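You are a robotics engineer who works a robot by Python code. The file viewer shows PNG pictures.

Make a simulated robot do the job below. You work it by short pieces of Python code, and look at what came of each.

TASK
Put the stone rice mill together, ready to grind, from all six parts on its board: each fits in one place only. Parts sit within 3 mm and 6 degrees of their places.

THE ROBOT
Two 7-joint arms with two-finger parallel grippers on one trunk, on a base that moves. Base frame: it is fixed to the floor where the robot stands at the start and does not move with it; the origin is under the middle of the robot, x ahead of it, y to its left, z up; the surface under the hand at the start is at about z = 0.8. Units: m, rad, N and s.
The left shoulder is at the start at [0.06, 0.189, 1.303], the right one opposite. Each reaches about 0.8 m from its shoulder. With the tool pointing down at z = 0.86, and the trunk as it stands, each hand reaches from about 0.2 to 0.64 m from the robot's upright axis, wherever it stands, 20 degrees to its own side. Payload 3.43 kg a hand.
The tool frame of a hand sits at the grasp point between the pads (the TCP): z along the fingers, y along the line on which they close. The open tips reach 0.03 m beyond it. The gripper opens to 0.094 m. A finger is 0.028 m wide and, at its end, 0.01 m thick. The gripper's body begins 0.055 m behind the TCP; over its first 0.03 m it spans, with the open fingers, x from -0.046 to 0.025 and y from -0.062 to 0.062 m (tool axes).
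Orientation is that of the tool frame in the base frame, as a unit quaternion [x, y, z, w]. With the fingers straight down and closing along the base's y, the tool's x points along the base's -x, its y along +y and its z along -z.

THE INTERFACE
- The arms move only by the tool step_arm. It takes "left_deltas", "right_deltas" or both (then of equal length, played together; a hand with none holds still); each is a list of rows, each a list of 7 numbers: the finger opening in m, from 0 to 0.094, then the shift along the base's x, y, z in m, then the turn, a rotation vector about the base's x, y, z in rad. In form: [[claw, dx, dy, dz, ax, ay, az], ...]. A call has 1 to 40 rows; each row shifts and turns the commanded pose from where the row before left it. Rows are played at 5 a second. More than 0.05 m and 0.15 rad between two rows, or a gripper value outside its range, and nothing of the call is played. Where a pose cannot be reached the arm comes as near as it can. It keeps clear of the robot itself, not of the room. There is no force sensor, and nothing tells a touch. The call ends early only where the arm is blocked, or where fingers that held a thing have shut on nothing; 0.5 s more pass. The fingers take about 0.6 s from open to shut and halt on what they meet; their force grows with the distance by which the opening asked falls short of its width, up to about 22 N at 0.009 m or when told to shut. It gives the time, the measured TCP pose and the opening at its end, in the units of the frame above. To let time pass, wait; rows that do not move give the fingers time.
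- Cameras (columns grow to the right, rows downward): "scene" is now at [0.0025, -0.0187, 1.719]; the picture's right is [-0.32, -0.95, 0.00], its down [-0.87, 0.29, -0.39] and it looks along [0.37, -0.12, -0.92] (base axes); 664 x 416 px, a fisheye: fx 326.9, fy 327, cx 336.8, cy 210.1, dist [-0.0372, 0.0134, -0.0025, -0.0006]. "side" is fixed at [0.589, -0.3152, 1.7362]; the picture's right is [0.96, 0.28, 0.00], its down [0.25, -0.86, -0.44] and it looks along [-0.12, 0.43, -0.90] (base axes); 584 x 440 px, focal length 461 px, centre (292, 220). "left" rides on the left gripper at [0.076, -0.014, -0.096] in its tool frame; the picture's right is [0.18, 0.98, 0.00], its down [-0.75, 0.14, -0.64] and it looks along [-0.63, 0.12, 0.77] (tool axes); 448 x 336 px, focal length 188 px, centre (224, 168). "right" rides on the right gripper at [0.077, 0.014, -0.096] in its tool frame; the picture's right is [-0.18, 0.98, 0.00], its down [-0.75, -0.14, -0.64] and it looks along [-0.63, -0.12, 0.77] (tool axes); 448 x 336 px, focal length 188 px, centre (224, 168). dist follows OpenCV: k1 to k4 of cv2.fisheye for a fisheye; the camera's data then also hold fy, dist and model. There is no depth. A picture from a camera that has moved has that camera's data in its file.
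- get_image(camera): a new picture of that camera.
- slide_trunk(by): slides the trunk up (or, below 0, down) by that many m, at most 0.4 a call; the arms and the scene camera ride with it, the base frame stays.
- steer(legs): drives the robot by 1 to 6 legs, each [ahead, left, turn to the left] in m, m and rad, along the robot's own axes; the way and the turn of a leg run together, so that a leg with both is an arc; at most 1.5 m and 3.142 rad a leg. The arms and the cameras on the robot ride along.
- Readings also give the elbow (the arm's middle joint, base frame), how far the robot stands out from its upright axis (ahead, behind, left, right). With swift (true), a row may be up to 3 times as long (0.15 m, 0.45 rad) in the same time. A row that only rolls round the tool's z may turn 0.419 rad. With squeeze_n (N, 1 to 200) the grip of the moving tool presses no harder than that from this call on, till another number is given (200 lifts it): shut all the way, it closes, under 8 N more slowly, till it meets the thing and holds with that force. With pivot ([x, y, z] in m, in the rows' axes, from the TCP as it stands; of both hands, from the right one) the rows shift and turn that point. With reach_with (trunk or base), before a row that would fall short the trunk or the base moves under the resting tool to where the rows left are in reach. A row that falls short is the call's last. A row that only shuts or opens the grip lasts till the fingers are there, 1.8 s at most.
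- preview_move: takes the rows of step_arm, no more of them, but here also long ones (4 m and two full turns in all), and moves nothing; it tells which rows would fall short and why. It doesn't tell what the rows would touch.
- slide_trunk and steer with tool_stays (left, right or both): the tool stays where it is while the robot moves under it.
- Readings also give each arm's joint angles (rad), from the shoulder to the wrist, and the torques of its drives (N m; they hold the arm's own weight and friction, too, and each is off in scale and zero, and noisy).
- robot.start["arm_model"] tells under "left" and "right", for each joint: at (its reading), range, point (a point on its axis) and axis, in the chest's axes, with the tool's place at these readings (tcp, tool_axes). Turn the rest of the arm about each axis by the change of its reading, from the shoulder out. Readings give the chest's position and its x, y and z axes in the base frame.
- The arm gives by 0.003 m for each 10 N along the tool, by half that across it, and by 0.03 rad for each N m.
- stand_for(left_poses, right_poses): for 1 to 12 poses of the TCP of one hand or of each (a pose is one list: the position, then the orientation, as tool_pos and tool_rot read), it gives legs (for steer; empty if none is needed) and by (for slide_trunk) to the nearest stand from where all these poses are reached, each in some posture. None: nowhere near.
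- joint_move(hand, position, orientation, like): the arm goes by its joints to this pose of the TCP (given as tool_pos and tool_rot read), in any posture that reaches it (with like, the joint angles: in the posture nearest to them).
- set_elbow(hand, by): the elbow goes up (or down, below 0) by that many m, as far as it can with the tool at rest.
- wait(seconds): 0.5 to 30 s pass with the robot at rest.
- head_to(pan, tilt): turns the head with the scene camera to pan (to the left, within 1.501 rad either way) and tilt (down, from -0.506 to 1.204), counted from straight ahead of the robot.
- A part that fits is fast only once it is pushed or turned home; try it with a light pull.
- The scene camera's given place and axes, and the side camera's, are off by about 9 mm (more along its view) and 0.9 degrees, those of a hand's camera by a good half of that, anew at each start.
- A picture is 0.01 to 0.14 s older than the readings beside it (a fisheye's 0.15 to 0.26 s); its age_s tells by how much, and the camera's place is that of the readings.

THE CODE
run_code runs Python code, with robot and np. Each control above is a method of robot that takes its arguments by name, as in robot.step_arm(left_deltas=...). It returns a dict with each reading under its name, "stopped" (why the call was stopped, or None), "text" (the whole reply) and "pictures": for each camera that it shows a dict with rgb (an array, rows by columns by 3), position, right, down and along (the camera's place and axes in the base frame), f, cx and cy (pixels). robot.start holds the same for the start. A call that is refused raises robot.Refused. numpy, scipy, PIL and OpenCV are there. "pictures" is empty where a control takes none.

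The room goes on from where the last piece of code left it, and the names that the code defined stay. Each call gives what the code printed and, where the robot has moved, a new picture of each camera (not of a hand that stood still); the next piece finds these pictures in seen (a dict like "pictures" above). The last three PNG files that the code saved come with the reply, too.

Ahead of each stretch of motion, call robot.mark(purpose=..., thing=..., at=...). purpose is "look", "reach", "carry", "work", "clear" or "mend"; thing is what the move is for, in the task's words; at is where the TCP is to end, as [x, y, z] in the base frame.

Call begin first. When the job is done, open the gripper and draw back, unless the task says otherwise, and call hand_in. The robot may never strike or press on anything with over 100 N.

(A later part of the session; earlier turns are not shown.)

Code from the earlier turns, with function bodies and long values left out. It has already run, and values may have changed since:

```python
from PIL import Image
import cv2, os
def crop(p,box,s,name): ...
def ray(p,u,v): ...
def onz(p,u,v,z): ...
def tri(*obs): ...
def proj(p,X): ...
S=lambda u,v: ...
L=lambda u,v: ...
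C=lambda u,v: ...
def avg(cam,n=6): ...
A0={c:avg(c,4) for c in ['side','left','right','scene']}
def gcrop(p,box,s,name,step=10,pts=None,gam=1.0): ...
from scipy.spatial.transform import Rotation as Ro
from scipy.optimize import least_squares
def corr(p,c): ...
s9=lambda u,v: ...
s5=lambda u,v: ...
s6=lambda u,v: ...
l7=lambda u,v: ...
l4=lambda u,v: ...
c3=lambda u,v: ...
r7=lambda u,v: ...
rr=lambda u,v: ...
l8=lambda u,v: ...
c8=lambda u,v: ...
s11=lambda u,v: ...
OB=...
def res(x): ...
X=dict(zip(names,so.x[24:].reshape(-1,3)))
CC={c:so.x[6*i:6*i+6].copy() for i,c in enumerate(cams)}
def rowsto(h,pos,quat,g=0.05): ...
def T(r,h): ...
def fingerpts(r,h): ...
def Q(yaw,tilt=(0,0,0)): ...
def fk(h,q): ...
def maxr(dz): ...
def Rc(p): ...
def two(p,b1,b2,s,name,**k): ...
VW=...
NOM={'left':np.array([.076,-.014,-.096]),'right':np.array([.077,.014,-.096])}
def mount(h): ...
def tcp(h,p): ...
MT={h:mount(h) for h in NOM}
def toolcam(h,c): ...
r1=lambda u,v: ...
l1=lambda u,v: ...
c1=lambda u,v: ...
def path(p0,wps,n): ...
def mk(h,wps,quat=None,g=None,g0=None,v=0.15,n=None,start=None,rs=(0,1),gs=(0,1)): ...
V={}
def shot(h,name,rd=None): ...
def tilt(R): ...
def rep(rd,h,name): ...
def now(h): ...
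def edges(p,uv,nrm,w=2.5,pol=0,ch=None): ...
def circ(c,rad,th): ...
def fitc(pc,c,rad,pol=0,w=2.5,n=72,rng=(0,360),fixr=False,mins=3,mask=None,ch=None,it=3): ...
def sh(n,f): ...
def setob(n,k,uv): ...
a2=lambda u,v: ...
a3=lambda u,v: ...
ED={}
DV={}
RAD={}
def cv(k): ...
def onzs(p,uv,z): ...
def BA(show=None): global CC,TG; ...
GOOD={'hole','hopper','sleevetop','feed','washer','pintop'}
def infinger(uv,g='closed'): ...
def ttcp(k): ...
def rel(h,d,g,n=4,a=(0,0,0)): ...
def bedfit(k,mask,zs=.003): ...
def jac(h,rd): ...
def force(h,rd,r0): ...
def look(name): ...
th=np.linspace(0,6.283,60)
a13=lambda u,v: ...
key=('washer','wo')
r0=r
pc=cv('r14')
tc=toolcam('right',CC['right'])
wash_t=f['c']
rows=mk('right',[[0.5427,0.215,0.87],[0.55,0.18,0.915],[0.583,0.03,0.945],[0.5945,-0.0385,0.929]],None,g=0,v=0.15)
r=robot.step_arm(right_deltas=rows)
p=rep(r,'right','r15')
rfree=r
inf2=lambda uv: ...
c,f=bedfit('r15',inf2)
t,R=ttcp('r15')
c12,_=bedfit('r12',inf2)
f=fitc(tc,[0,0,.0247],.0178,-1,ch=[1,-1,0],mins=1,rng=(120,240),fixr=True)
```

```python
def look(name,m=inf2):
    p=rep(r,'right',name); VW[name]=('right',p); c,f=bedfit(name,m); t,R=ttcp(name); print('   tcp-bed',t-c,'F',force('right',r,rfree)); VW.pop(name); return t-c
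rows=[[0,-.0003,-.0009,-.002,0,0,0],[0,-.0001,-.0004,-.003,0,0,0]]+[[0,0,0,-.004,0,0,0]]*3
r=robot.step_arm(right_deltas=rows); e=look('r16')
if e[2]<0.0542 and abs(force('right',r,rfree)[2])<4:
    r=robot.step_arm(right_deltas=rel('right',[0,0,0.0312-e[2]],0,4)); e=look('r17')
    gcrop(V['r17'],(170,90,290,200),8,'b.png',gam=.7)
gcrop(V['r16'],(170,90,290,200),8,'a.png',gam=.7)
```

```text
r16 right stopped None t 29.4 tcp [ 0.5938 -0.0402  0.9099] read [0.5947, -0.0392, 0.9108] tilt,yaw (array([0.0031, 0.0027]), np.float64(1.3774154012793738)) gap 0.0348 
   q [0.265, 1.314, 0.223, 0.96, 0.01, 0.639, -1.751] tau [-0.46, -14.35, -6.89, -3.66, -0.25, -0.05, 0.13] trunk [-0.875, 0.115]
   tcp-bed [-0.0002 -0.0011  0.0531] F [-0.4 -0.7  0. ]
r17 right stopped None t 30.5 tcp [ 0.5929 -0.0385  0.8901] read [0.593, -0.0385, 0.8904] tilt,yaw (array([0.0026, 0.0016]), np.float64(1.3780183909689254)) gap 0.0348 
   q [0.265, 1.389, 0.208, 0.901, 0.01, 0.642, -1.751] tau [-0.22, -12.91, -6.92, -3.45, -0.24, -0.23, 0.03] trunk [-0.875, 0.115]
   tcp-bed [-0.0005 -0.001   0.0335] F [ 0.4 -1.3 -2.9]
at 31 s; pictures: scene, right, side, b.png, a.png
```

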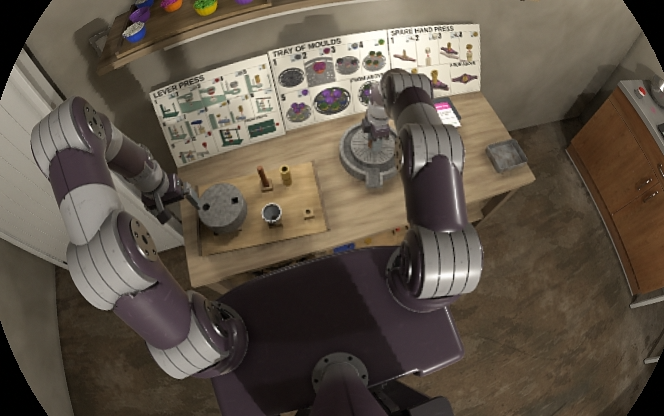

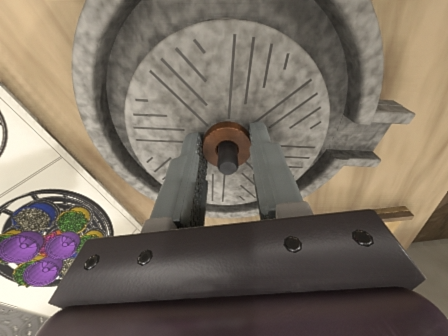

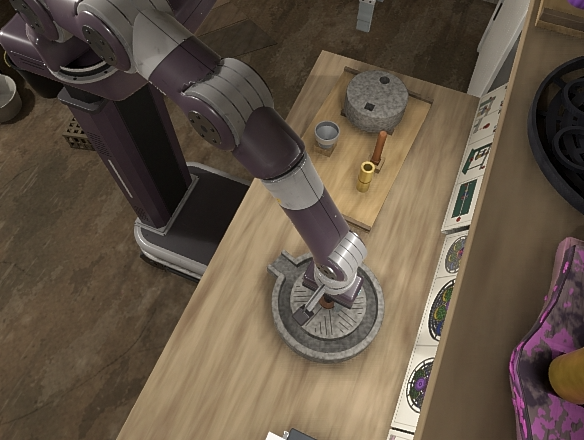

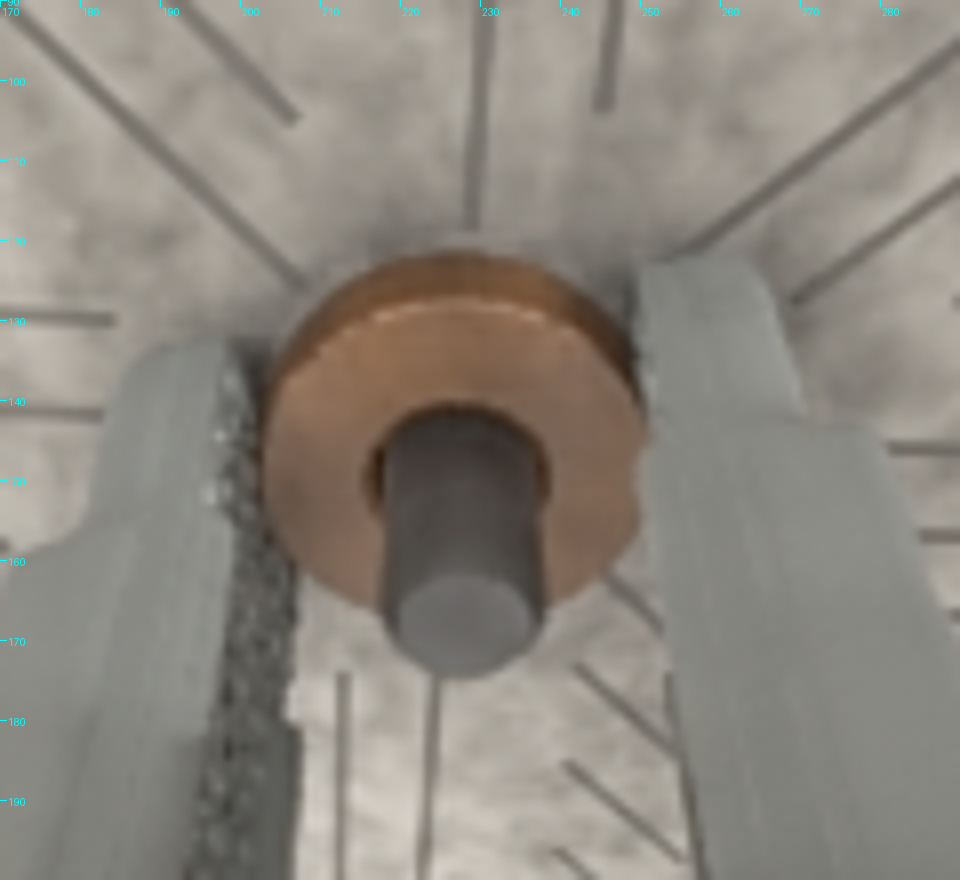

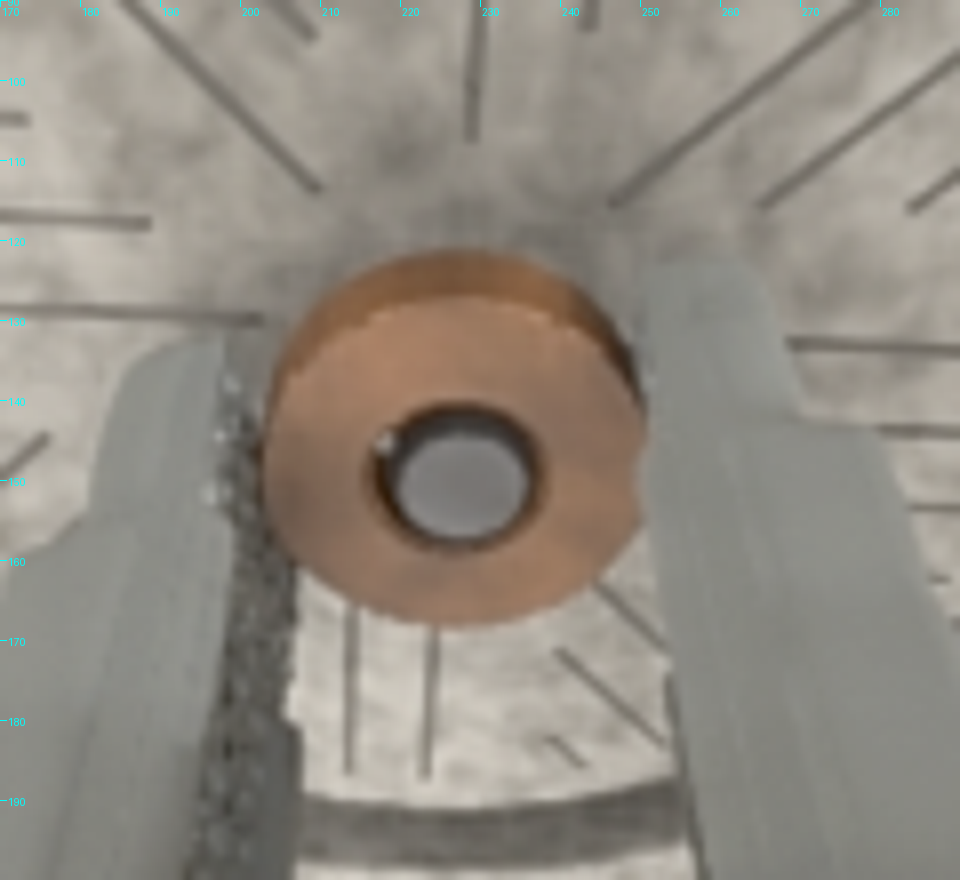

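```python
for k in('r5','r12','r14'): VW.pop(k,None); DV.pop(k,None)
ED[('hole','bed')]['r15']=bedfit('r15',inf2)[1]['e'][::2]
X['stone']=np.array([0.5787,0.4825,0.883]); key=('stone','top'); ED[key]={}; RAD[key]=.074; OB['stone']=[]
for k,m in(('left1',lambda uv:~((uv[:,0]<158)&(uv[:,1]>112))),('side',None),('right1',lambda uv:~((uv[:,0]<365)&(uv[:,1]>130)))):
    f=fitc(cv(k),X['stone'],.074,0,mask=m,w=2); sh(k,f); ED[key][k]=f['e']
BA(['stone','feed','square','hole'])
for k,b,s_,n in(('left1',(100,35,240,175),7,'a.png'),('side',(335,60,425,150),10,'b.png'),('right1',(305,65,430,180),8,'c.png')):
    pc=cv(k); gcrop(pc,b,s_,n,pts=np.vstack([proj(pc,circ(X['stone'],.0745,th)),proj(pc,circ(X['stone']-[0,0,.064],.0745,th))]),gam=.7)
```

```text
left1 [0.5781 0.485  0.883 ] r 0.07332 uv [167.73 116.96] n 46 rms 0.00089
side [0.5781 0.4818 0.883 ] r 0.07347 uv [377.3   93.67] n 66 rms 0.00074
right1 [0.5768 0.483  0.883 ] r 0.07309 uv [367.76 134.13] n 45 rms 0.00087
cost 88.0 [(('left', -1, -1), -3.0)]
side [ 0.0024  0.0001  0.0014  0.0042  0.0081 -0.0092] [0.0035 0.0031 0.0024 0.003  0.0035 0.0021]
left [0.0004 0.0033 0.0125 0.0033 0.002  0.0024] [0.0004 0.0008 0.0012 0.003  0.0022 0.0017]
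right [-0.0016 -0.0027  0.0054  0.004  -0.0015  0.0011] [0.0003 0.0007 0.0012 0.002  0.0016 0.0015]
scene [-0.0092 -0.0052 -0.0164  0.0095 -0.0019 -0.0105] [0.0045 0.0052 0.0037 0.0052 0.0048 0.0031]
tip [0.0139 0.0477 0.0299] {('hole', 'bed'): 0.07446, ('washer', 'wo'): 0.01844, ('stone', 'top'): 0.07373}
hole [ 0.5938 -0.0376  0.8577]
feed [0.5863 0.5286 0.8837]
square [0.5689 0.4365 0.8843]
stone [0.5781 0.4844 0.8811]
r3 [-0.0004  0.0002  0.0002 -0.0001 -0.     -0.0005]
r4 [-0.0003 -0.0004 -0.0003  0.0006 -0.0006 -0.0003]
r13 [-0.0002 -0.0001  0.0002  0.0001 -0.0006 -0.    ]
r15 [-0.0004  0.0004 -0.0003 -0.0004 -0.0006 -0.0002]
at 31 s; pictures: a.png, b.png, c.png
```

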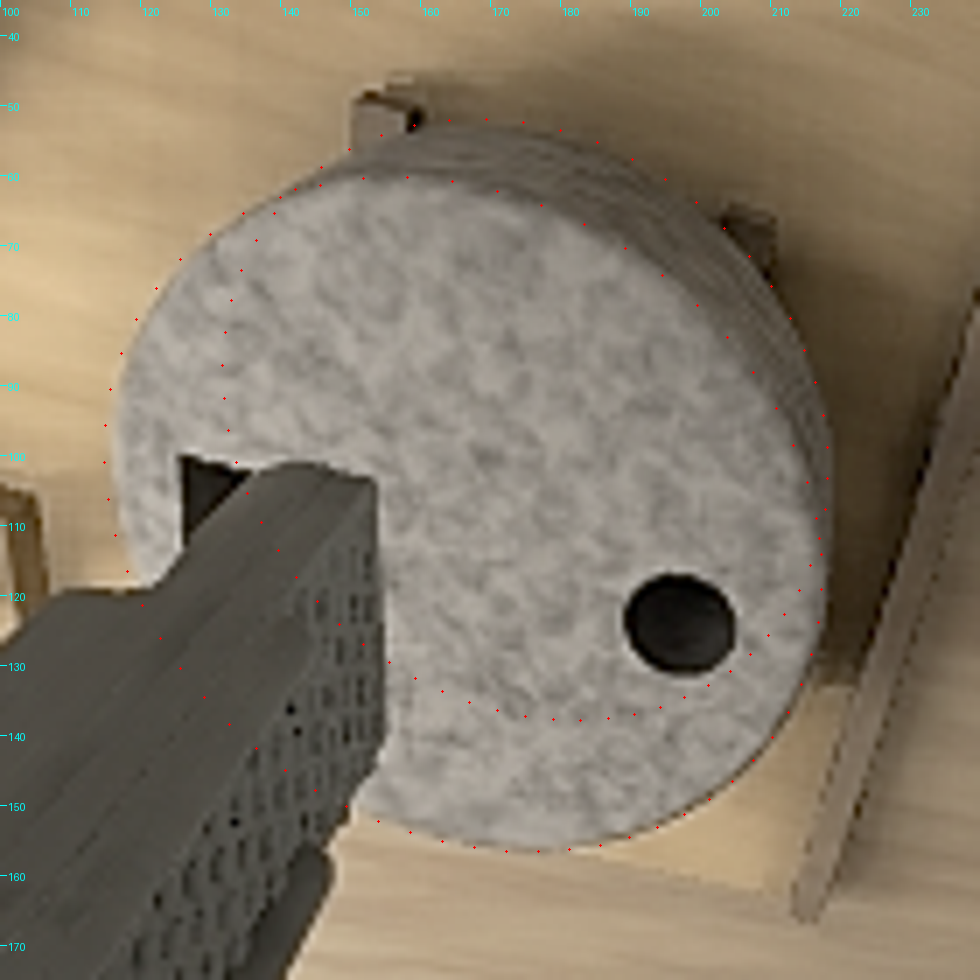

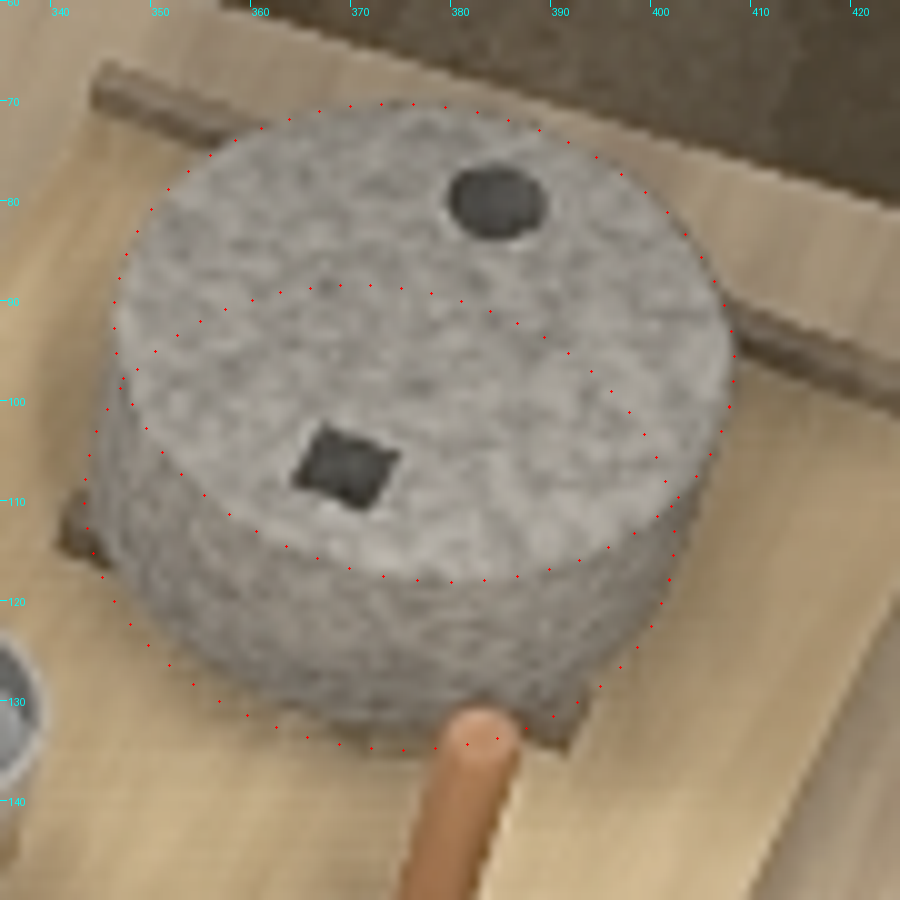

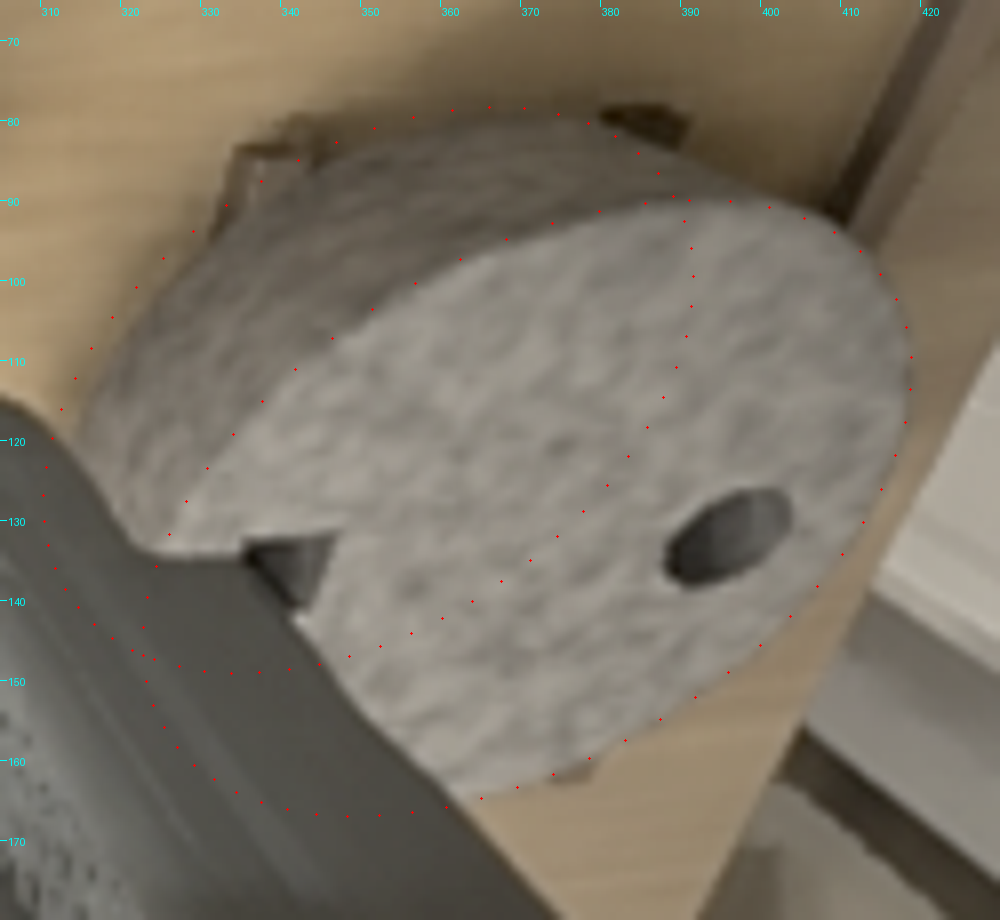

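```python
YAW={'right':1.38,'left':1.38-np.pi}
def gpose(h,c,rad,ztip,al,yaw=None):
    y=YAW[h] if yaw is None else yaw; u=np.array([np.cos(y),np.sin(y),0]); ax=np.cross(u,[0,0,1])
    q=Q(y,ax*al); R=Ro.from_quat(q).as_matrix()
    tipc=np.array([c[0],c[1],ztip])-u*rad
    return tipc-R@[-.014,0,.03],q
def delta(h,pos,q,g=.094):
    p0,R0,_=now(h); return [g,*map(float,pos-p0),*map(float,(Ro.from_quat(q)*Ro.from_matrix(R0).inv()).as_rotvec())]
def chain(h,poses,g=.094):
    p0,R0,_=now(h); R0=Ro.from_matrix(R0); out=[]
    for pos,q in poses:
        R=Ro.from_quat(q); out.append([g,*map(float,np.array(pos)-p0),*map(float,(R*R0.inv()).as_rotvec())]); p0,R0=np.array(pos),R
    return out
c=X['stone']
for h in YAW: print(h,gpose(h,c,.066,.84,.06),Ro.from_quat(gpose(h,c,.066,.84,.06)[1]).as_matrix()[:,2])
seq=[(.066,.96,.06),(.066,.84,.06),(.045,.84,.12),(.035,.84,.17),(.035,.97,.17),(.025,.97,.22),(.025,.84,.22)]
print(robot.preview_move(**{h+'_deltas':chain(h,[gpose(h,c,*s) for s in seq]) for h in YAW})['text'])
```

```text
right (array([0.5626, 0.4042, 0.8691]), array([-0.6363,  0.7709,  0.0191,  0.0231])) [ 0.0114  0.0589 -0.9982]
left (array([0.5936, 0.5647, 0.8691]), array([ 0.7709,  0.6363, -0.0231,  0.0191])) [-0.0114 -0.0589 -0.9982]
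every row is in reach
at 31 s; pictures: scene, side
```

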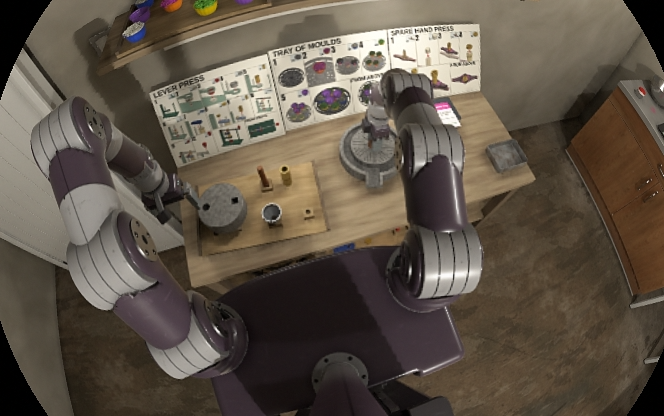

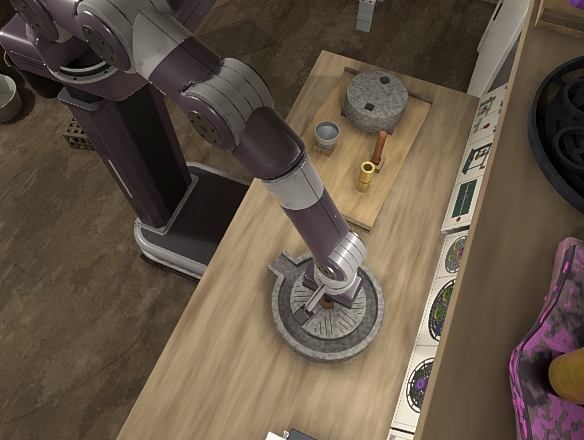

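```python
robot.mark(purpose="clear",thing="washer",at=[0.593,-0.0385,0.89])
r=robot.step_arm(right_deltas=[[0.05,0,0,0,0,0,0]]); p=rep(r,'right','r18')
pr,qr=gpose('right',c,.066,.905,.06); pl,ql=gpose('left',c,.066,.905,.06)
robot.mark(purpose="reach",thing="runner stone of the rice mill",at=[0.5626,0.4042,0.869])
rowsR=mk('right',[[0.593,-0.036,0.925],[0.585,0.03,0.97],[0.56,0.24,1.0],[0.56,0.37,0.992],[pr[0],pr[1]-.003,0.965],pr],qr,g=.094,g0=.05,n=20,rs=(.3,.9),gs=(0,.7))
rowsL=mk('left',[[0.57,0.567,1.02],pl],ql,g=.094,n=20)
print(np.abs(rowsR).max(0),np.abs(rowsL).max(0))
r=robot.step_arm(right_deltas=rowsR,left_deltas=rowsL); rep(r,'right','r19'); rep(r,'left','l19'); VW['r19']=('right',V['r19']); VW['l19']=('left',V['l19'])
for k,n in(('r19','a.png'),('l19','b.png')):
    pc=cv(k); gcrop(pc,(100,90,360,240),5,n,pts=np.vstack([proj(pc,circ(X['stone'],.0745,th)),proj(pc,circ(X['stone']-[0,0,.059],.0745,th)),proj(pc,circ(X['feed'],.0122,th)),proj(pc,X['square'])]),gam=.7)
gcrop(V['r18'],(170,90,290,200),8,'c.png',gam=.7)
```

```text
r18 right stopped None t 31.1 tcp [ 0.5938 -0.0381  0.8897] read [0.5943, -0.0387, 0.8889] tilt,yaw (array([0.0005, 0.0032]), np.float64(1.3781388274142095)) gap 0.05 
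   q [0.265, 1.393, 0.208, 0.899, 0.009, 0.642, -1.749] tau [0.21, -14.58, -6.77, -3.87, -0.3, -0.13, 0.13] trunk [-0.875, 0.115]
[0.094  0.0058 0.0391 0.0168 0.0067 0.0013 0.0002] [0.094  0.0077 0.0005 0.0099 0.0041 0.0031 0.1207]
r19 right stopped None t 36.3 tcp [0.5621 0.4025 0.9313] read [0.5609, 0.4027, 0.9327] tilt,yaw (array([0.0137, 0.0583]), np.float64(1.3797768448027974)) gap 0.0937 
   q [-0.62, 1.26, 0.19, 1.056, 0.08, 0.593, -0.925] tau [-0.77, -13.98, -7.4, -4.04, -0.3, 0.05, 0.13] trunk [-0.875, 0.115]
l19 left stopped None t 36.3 tcp [0.5937 0.5645 0.9363] read [0.5935, 0.5663, 0.9355] tilt,yaw (array([-0.0095, -0.0664]), np.float64(-1.7586096759545473)) gap 0.094 
   q [0.243, 1.033, 0.374, 1.319, 0.145, 0.436, -2.033] tau [-2.3, -15.29, -8.15, -2.92, -0.04, 0.06, 0.12] trunk [-0.875, 0.115]
at 36 s; pictures: scene, right, left, side, a.png, b.png, c.png
```

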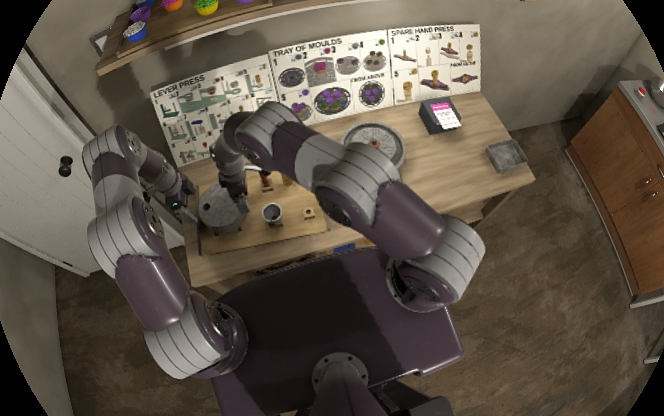

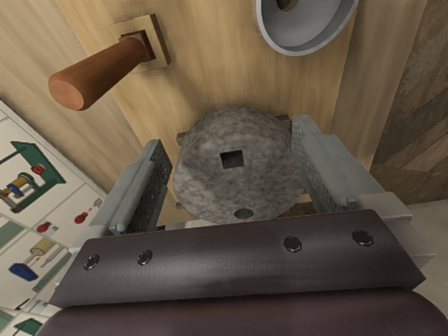

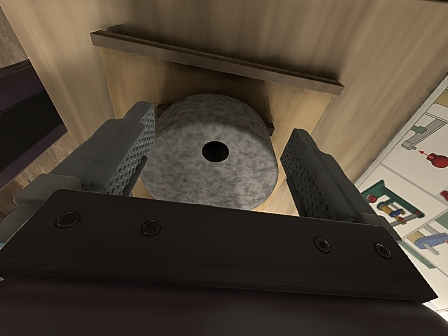

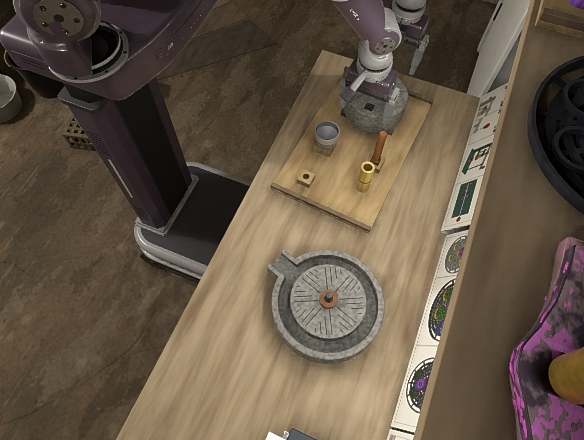

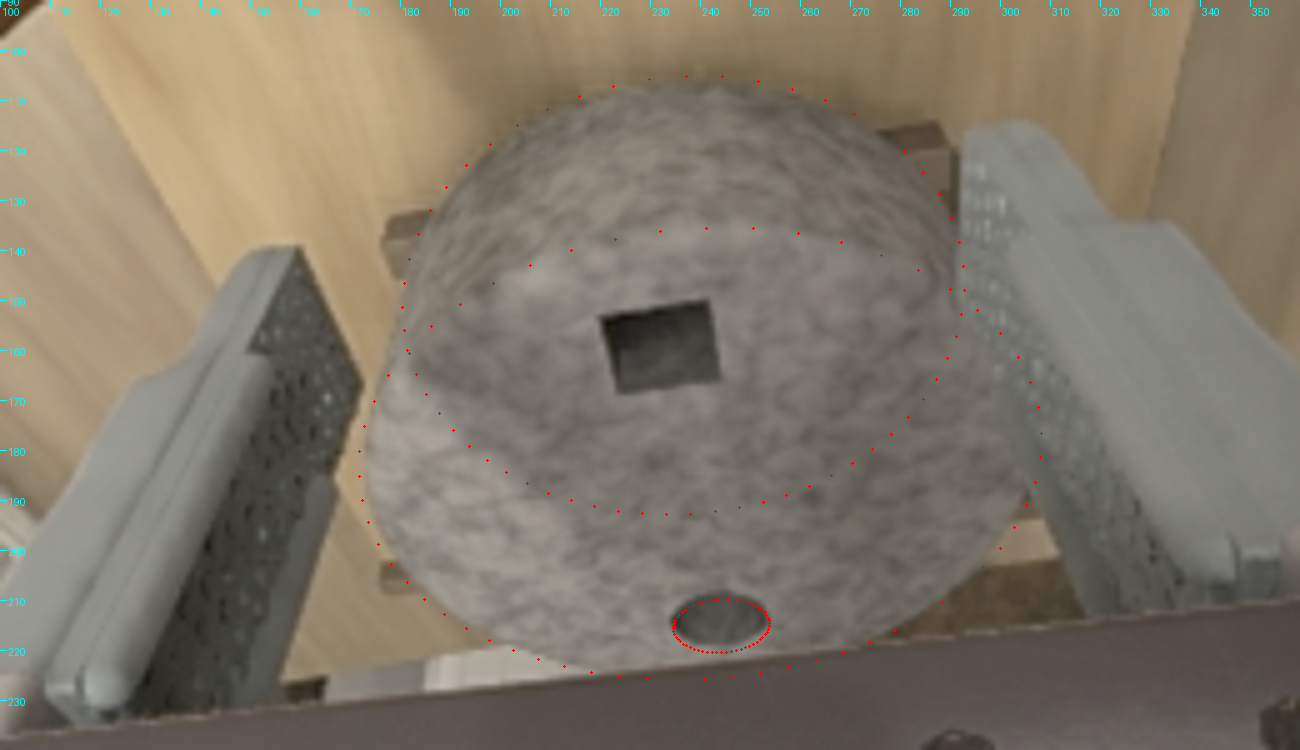

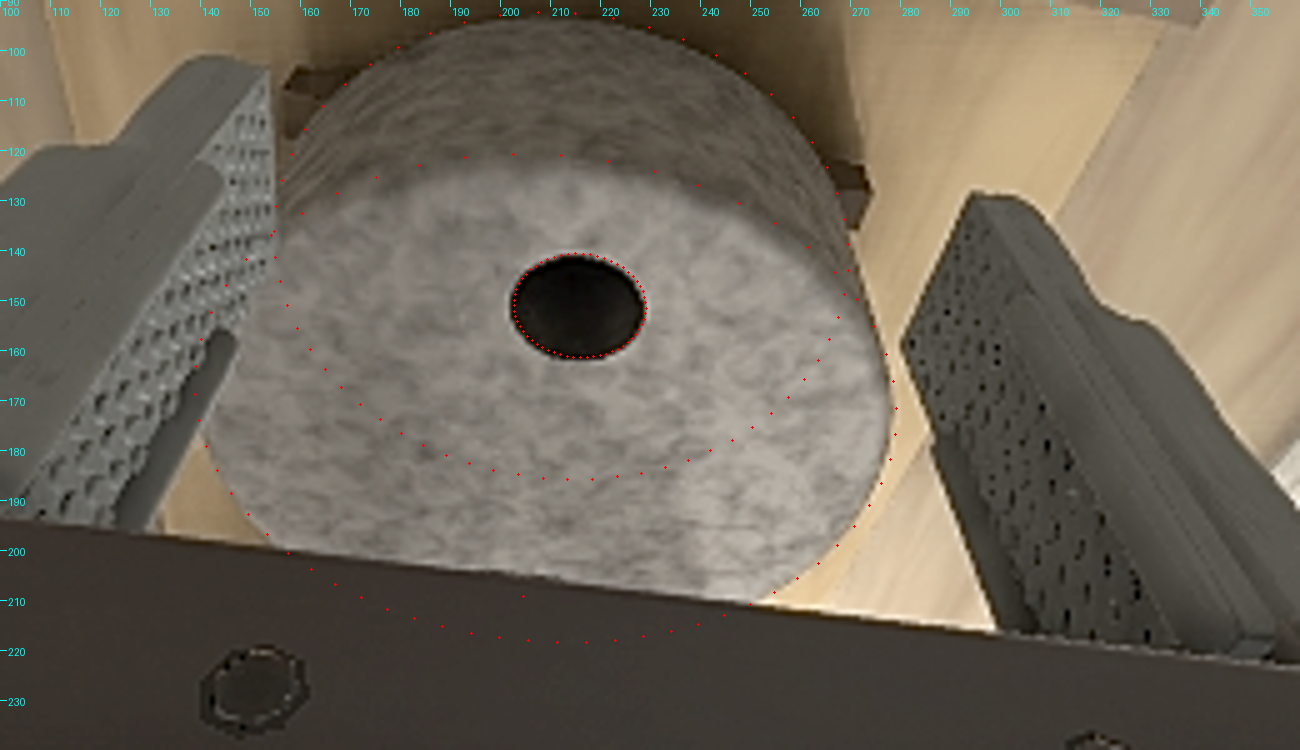

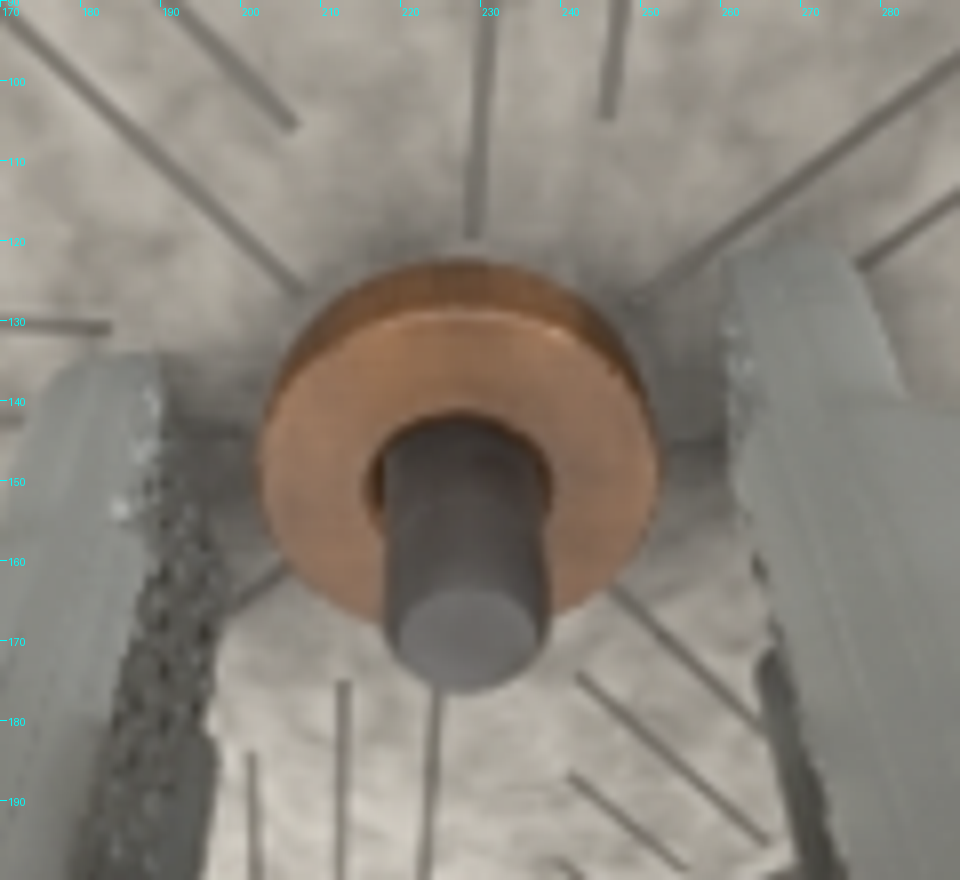

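```python
from scipy.spatial import ConvexHull
ED.pop(('stone','top')); RAD.pop(('stone','top')); OB.pop('stone')
MT_old=MT; print({h:mount(h)[0]-MT[h][0] for h in MT},{h:Ro.from_matrix(mount(h)[1]@MT[h][1].T).as_rotvec() for h in MT})
MT={h:mount(h) for h in NOM}
def fitquad(p,cs,pol=1,w=2):
    cs=np.array(cs,float)
    for it in range(2):
        ls=[];m=cs.mean(0)
        for i in range(4):
            a,b=cs[i],cs[(i+1)%4]; uv=a+np.outer(np.linspace(.2,.8,9),b-a); n=np.array([(b-a)[1],-(b-a)[0]]); n/=np.linalg.norm(n); n*=np.sign(n@(a-m))
            e,st=edges(p,uv,np.tile(n,(9,1)),w,pol); vx,vy,x0,y0=cv2.fitLine(e.astype(np.float32),cv2.DIST_L1,0,.01,.01).ravel(); ls.append(np.cross([x0,y0,1],[x0+vx,y0+vy,1]))
        cs=np.array([np.cross(ls[i-1],ls[i]) for i in range(4)]); cs=cs[:,:2]/cs[:,2:]
    return cs
def qc(cs):
    h=np.c_[cs,np.ones(4)]; x=np.cross(np.cross(h[0],h[2]),np.cross(h[1],h[3])); return x[:2]/x[2]
cs=fitquad(V['r19'],np.array([[599,316],[709,299],[722,379],[618,395]])/5+[100,90]); setob('square','r19',qc(cs)); GOOD.add('square')
cs2=fitquad(A0['side'],np.array([[357,466],[442,495],[403,563],[318,534]])/11+[335,60],w=1.5); setob('square','side',qc(cs2))
for k in('r19','l19'):
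    f=fitc(cv(k),X['feed'],.0122,1); sh(k,f); setob('feed',k,f['uv'])
OB['rail1']+=[]
BA(['feed','square','hole','hopper','handletop','sleevetop'])
SQ=np.array([onz(cv('r19'),*u,X['square'][2]) for u in cs]); print(SQ,[ (round(np.linalg.norm(SQ[i]-SQ[i-1]),4),round(np.arctan2(*(SQ[i]-SQ[i-1])[[1,0]])%(np.pi/2),3)) for i in range(4)])
def stonepts(Rr,H,rho):
    t=np.linspace(0,2*np.pi,180,endpoint=False); P_=[]
    for a in np.linspace(0,np.pi/2,5):
        for z in(-rho+rho*np.sin(a),-H+rho-rho*np.sin(a)): P_.append(circ([0,0,z],Rr-rho+rho*np.cos(a),t))
    return np.vstack(P_)
def sil(pc,Pw):
    uv=proj(pc,Pw); hl=ConvexHull(uv); return uv[hl.vertices],hl.equations
def resamp(v,step=3):
    v=np.vstack([v,v[:1]]); d=np.r_[0,np.cumsum(np.linalg.norm(np.diff(v,axis=0),axis=1))]; s=np.arange(0.1,d[-1]-.1,step)
    f=lambda s:np.stack([np.interp(s,d,v[:,0]),np.interp(s,d,v[:,1])],1); t=f(s+.1)-f(s-.1); n=np.stack([t[:,1],-t[:,0]],1); n/=np.linalg.norm(n,axis=1)[:,None]; return f(s),n
from matplotlib.path import Path as MP
```

```text
{'left': array([-0.0001,  0.    , -0.    ]), 'right': array([-0.0002,  0.0002, -0.0003])} {'left': array([-0.0005, -0.0011, -0.0002]), 'right': array([-0.0001,  0.0018, -0.0003])}
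r19 [0.5858 0.5254 0.8837] r 0.01208 uv [243.92 214.03] n 72 rms 0.00019
l19 [0.5857 0.528  0.8837] r 0.01248 uv [215.45 152.22] n 72 rms 0.00014
cost 53.3 [(('left', -1, -1), -3.0)]
side [ 0.0047 -0.0007  0.0015  0.0031  0.0056 -0.0086] [0.0039 0.0033 0.0024 0.0032 0.0039 0.0022]
left [0.0002 0.0029 0.0123 0.0024 0.0028 0.0025] [0.0004 0.0008 0.0012 0.0029 0.0022 0.0017]
right [-0.0017 -0.0028  0.0055  0.0038 -0.0016  0.0009] [0.0003 0.0007 0.0011 0.0021 0.0017 0.0014]
scene [-0.0094 -0.005  -0.0156  0.0097 -0.0017 -0.0107] [0.0044 0.0052 0.0036 0.0052 0.0047 0.003 ]
tip [0.0139 0.0478 0.0299] {('hole', 'bed'): 0.07444, ('washer', 'wo'): 0.01844}
sleevetop [0.601  0.2623 0.8932]
hopper [0.4899 0.345  0.8765]
handletop [0.6137 0.3301 0.93  ]
hole [ 0.5938 -0.0377  0.8576]
feed [0.5862 0.5283 0.8831]
square [0.5685 0.4357 0.8841]
r13 [-0.0001 -0.0003  0.0002  0.0004 -0.0004 -0.    ]
r15 [-0.0002  0.0003 -0.0004 -0.0003 -0.0004 -0.0002]
r19 [ 0.0004  0.0006 -0.0002 -0.0014  0.0006  0.0002]
l19 [ 0.0004 -0.0002 -0.      0.0003  0.0006  0.0001]
[[0.5766 0.424  0.8841]
 [0.5565 0.4276 0.8841]
 [0.5604 0.4477 0.8841]
 [0.5805 0.4439 0.8841]] [(np.float64(0.0203), np.float64(1.375)), (np.float64(0.0204), np.float64(1.389)), (np.float64(0.0204), np.float64(1.377)), (np.float64(0.0205), np.float64(1.384))]
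Traceback (most recent call last):
  File "code32", line 34, in <module>
    from matplotlib.path import Path as MP
ModuleNotFoundError: No module named 'matplotlib'
at 36 s; pictures: none, as the robot has not moved
```

```python
HM={}
for h,poly in(('right',[(0,336),(45,300),(80,228),(125,165),(135,162),(150,139),(160,138),(174,167),(168,188),(156,228),(318,213),(298,170),(291,150),(292,115),(306,113),(323,133),(335,134),(385,192),(395,193),(448,270),(448,336)]),('left',[(0,336),(0,205),(30,172),(50,172),(107,118),(121,118),(135,100),(154,102),(156,142),(148,160),(129,196),(300,216),(286,180),(279,159),(294,127),(305,129),(321,152),(330,153),(375,213),(395,220),(448,300),(448,336)])):
    m=np.zeros((336,448),np.uint8); cv2.fillPoly(m,[np.array(poly,np.int32)],1); HM[h]=cv2.dilate(m,np.ones((7,7),np.uint8))
def free(h,uv):
    if h not in HM: return np.ones(len(uv),bool)
    i=np.floor(uv).astype(int); ok=(i[:,0]>2)&(i[:,0]<445)&(i[:,1]>2)&(i[:,1]<333); return ok&(HM[h][np.clip(i[:,1],0,335),np.clip(i[:,0],0,447)]==0)
ztop=(X['feed'][2]+X['square'][2])/2; x=np.array([.578,.4845,.0745,.064,.003]); SE={}
for it in range(2):
    for k in('left1','right1','side','r19','l19'):
        pc=cv(k); uv,n=resamp(sil(pc,stonepts(*x[2:])+[x[0],x[1],ztop])[0])
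        q=dict(pc); a=np.log(pc['rgb']+8.); q['rgb']=a*100
        e0,st0=edges(q,uv,n,2.5,1,[1,0,-1]); e,st=edges(pc,uv,n,2,0); ok=(st0>3)&(st>7)&free(VW[k][0],uv); SE[k]=e[ok]
    def rs(x):
        Pw=stonepts(*x[2:])+[x[0],x[1],ztop]; out=[]
        for k,e in SE.items():
            eq=sil(cv(k),Pw)[1]; out.append((e@eq[:,:2].T+eq[:,2]).max(1))
        return np.concatenate(out)
    so=least_squares(rs,x,loss='cauchy',f_scale=.3,x_scale=.001,diff_step=1e-5); x=so.x; print(x,np.median(abs(so.fun)),{k:len(e) for k,e in SE.items()})
STG=x[2:].copy(); X['stone']=np.array([x[0],x[1],ztop]); print(X['stone'],X['feed']-X['stone'],X['square']-X['stone'])
for k in('r19','l19'): t,R=ttcp(k); print(k,t,tilt(R))
```

```text
[0.578  0.4851 0.0747 0.063  0.0059] 0.28121827592286763 {'left1': 82, 'right1': 57, 'side': 55, 'r19': 42, 'l19': 74}
[0.578  0.4852 0.0747 0.0625 0.006 ] 0.28580997961088883 {'left1': 82, 'right1': 55, 'side': 57, 'r19': 55, 'l19': 74}
[0.578  0.4852 0.8836] [ 0.0082  0.0431 -0.0005] [-0.0095 -0.0495  0.0005]
r19 [0.562  0.4029 0.9318] (array([0.0142, 0.0616]), np.float64(1.3796729233993903))
l19 [0.5942 0.5649 0.9359] (array([-0.0093, -0.0649]), np.float64(-1.758534472540944))
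at 36 s; pictures: none, as the robot has not moved
```

```python
c=X['stone'].copy()
robot.mark(purpose="reach",thing="runner stone of the rice mill",at=list(map(float,gpose('right',c,.0577,.84,.06)[0])))
rows={}
for h,k in(('right','r19'),('left','l19')):
    pos,q=gpose(h,c,.0615,.84,.06); t,R=ttcp(k); rows[h+'_deltas']=mk(h,[gpose(h,c,.0655,.865,.06)[0],pos],q,g=.094,n=6,start=(t,R,.094))
r=robot.step_arm(**rows); rep(r,'right','r20'); rep(r,'left','l20'); rfree=r
GS=dict(c=c[:2].copy(),rad=.0615,z=.84,al=.06)
def both(n=4,play=True,**kw):
    new=dict(GS,**kw); rows={}
    for h in YAW:
        p0,q0=gpose(h,GS['c'],GS['rad'],GS['z'],GS['al']); p1,q1=gpose(h,new['c'],new['rad'],new['z'],new['al'])
        rows[h+'_deltas']=rel(h,p1-p0,.094,n,(Ro.from_quat(q1)*Ro.from_quat(q0).inv()).as_rotvec())
    if not play: return robot.preview_move(**rows)['text']
    rd=robot.step_arm(**rows); GS.update(new); return rd
U=np.array([np.cos(1.38),np.sin(1.38),0]); W_=np.cross(U,[0,0,1])
def rep2(rd,n):
    for h in YAW:
        p=rep(rd,h,h[0]+n); t,R=tcp(h,p); tip=t+R@[-.014,0,.03]; d=tip-np.r_[GS['c'],0]
        print('   tip u,w,z',np.array([d@U,d@W_,d[2]]),'lean',round(R[:,2]@U,4),'F',force(h,rd,rfree))
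rep2(r,'20')
r=both(5,rad=.045,al=.11); rep2(r,'21'); print(r['text'][-300:])
```

```text
r20 right stopped None t 37.9 tcp [0.563  0.4095 0.871 ] read [0.564, 0.4092, 0.8706] tilt,yaw (array([0.0134, 0.0592]), np.float64(1.3792078532154648)) gap 0.0937 
   q [-0.63, 1.492, 0.141, 0.853, 0.077, 0.611, -0.911] tau [-0.49, -14.14, -6.84, -4.12, -0.25, -0.15, 0.12] trunk [-0.875, 0.115]
l20 left stopped None t 37.9 tcp [0.5932 0.5617 0.8694] read [0.5925, 0.5618, 0.8689] tilt,yaw (array([-0.0114, -0.0568]), np.float64(-1.768155341828079)) gap 0.094 
   q [0.23, 1.232, 0.37, 1.168, 0.143, 0.391, -2.032] tau [-1.57, -15.02, -7.52, -2.88, -0.02, 0.06, 0.12] trunk [-0.875, 0.115]
r20 right stopped None t 37.9 tcp [0.563  0.4095 0.871 ] read [0.564, 0.4092, 0.8706] tilt,yaw (array([0.0134, 0.0592]), np.float64(1.3792078532154648)) gap 0.0937 
   q [-0.63, 1.492, 0.141, 0.853, 0.077, 0.611, -0.911] tau [-0.49, -14.14, -6.84, -4.12, -0.25, -0.15, 0.12] trunk [-0.875, 0.115]
   tip u,w,z [-0.0614 -0.0003  0.8419] lean 0.0607 F [0. 0. 0.]
l20 left stopped None t 37.9 tcp [0.5932 0.5617 0.8694] read [0.5925, 0.5618, 0.8689] tilt,yaw (array([-0.0114, -0.0568]), np.float64(-1.768155341828079)) gap 0.094 
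   q [0.23, 1.232, 0.37, 1.168, 0.143, 0.391, -2.032] tau [-1.57, -15.02, -7.52, -2.88, -0.02, 0.06, 0.12] trunk [-0.875, 0.115]
   tip u,w,z [0.0622 0.0003 0.8403] lean -0.058 F [0. 0. 0.]
r21 right stopped None t 39.2 tcp [0.5639 0.4146 0.8693] read [0.564, 0.4131, 0.8688] tilt,yaw (array([0.01  , 0.0709]), np.float64(1.3797738815431562)) gap 0.0941 
   q [-0.632, 1.51, 0.131, 0.833, 0.096, 0.621, -0.923] tau [-10.38, -17.57, -12.58, -10.99, 3.32, -3.86, 0.02] trunk [-0.875, 0.115]
   tip u,w,z [-0.0559 -0.0006  0.8404] lean 0.0715 F [ 6.3 30.  -9.7]
l21 left stopped None t 39.2 tcp [0.5921 0.5575 0.8691] read [0.5923, 0.5581, 0.87] tilt,yaw (array([-0.0121, -0.0677]), np.float64(-1.7686057892281082)) gap 0.0941 
   q [0.223, 1.234, 0.368, 1.166, 0.166, 0.398, -2.046] tau [-20.03, -12.57, -3.59, 1.1, 3.77, 3.44, 0.13] trunk [-0.875, 0.115]
   tip u,w,z [0.0576 0.0001 0.8401] lean -0.0688 F [ -4.2 -44.8   3.8]
1.92]
trunk travel left (down, up): [-0.875, 0.115]
robot x, y, heading: [0.0794, 0.3317, -0.095]
stands out: [0.552, 0.23, 0.386, 0.278]
chest position: [0.0824, 0.3356, 1.3018]
chest axes: [[0.9951, -0.0991, -0.002], [0.0991, 0.9951, -0.0019], [0.0021, 0.0017, 1.0]]
head pan, tilt: [-0.323, 1.171]
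at 39 s; pictures: scene, right, left, side
```

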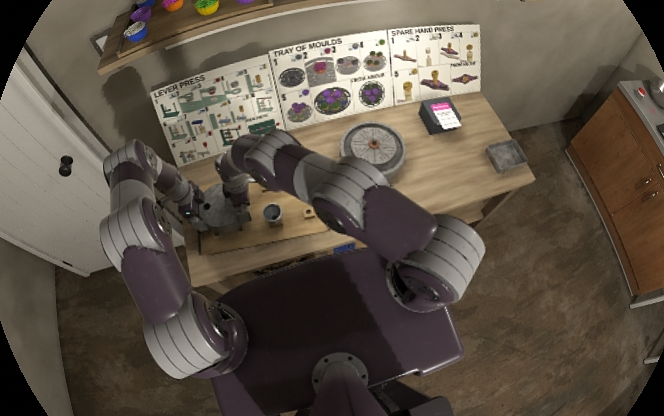

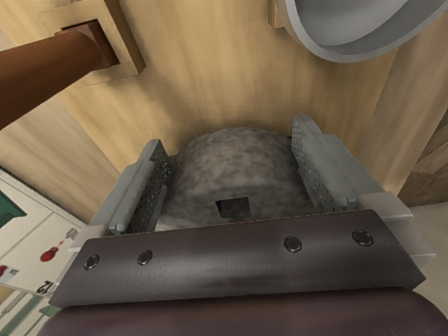

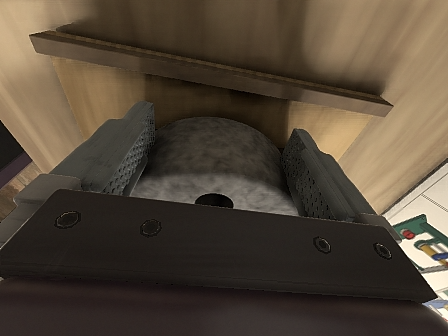

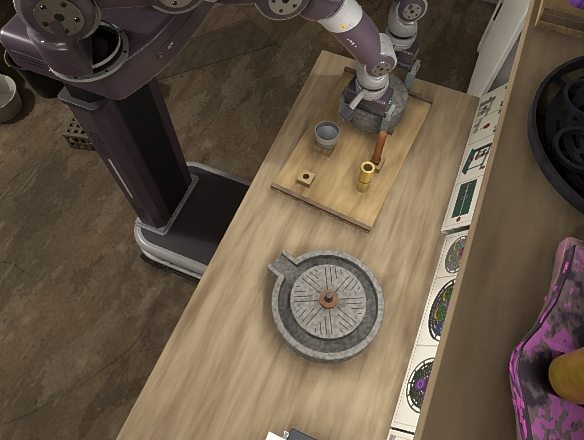

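```python
robot.mark(purpose="carry",thing="runner stone onto the pivot pin",at=[0.580,-0.108,0.915])
s21=shot('side','s21'); rsq=r
r=both(4,z=.854); rep2(r,'22'); s22=shot('side','s22')
def pair(a,b,box,s,name,**k):
    gcrop(a,box,s,'t1.png',**k);gcrop(b,box,s,'t2.png',**k);A=Image.open('t1.png').copy();B=Image.open('t2.png').copy();os.remove('t1.png');os.remove('t2.png')
    im=Image.new('RGB',(A.width,A.height*2));im.paste(A,(0,0));im.paste(B,(0,A.height));im.save(name)
pair(V['r21'],V['r22'],(130,100,340,230),4,'a.png',gam=.7); pair(V['l21'],V['l22'],(110,90,320,220),4,'b.png',gam=.6); pair(s21,s22,(320,70,440,150),6,'c.png')
```

```text
r22 right stopped None t 40.4 tcp [0.5608 0.4114 0.873 ] read [0.561, 0.4113, 0.8734] tilt,yaw (array([-0.0013,  0.0594]), np.float64(1.3700629313409554)) gap 0.0941 
   q [-0.634, 1.477, 0.147, 0.866, 0.089, 0.62, -0.911] tau [-9.99, -27.47, -17.88, -14.52, 3.23, -3.87, -0.49] trunk [-0.875, 0.115]
   tip u,w,z [-0.0601 -0.0031  0.8439] lean 0.0581 F [ 5.7 28.7  9.2]
l22 left stopped None t 40.4 tcp [0.5902 0.556  0.8768] read [0.5907, 0.5545, 0.8788] tilt,yaw (array([-0.015 , -0.0685]), np.float64(-1.7766672471179867)) gap 0.0941 
   q [0.218, 1.187, 0.386, 1.206, 0.176, 0.387, -2.059] tau [-15.23, -18.46, -8.29, -1.54, 2.99, 2.56, 0.46] trunk [-0.875, 0.115]
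   tip u,w,z [ 0.0558 -0.0017  0.8479] lean -0.0701 F [ -2.4 -33.9  14.2]
at 40 s; pictures: scene, right, left, side, a.png, b.png, c.png
```

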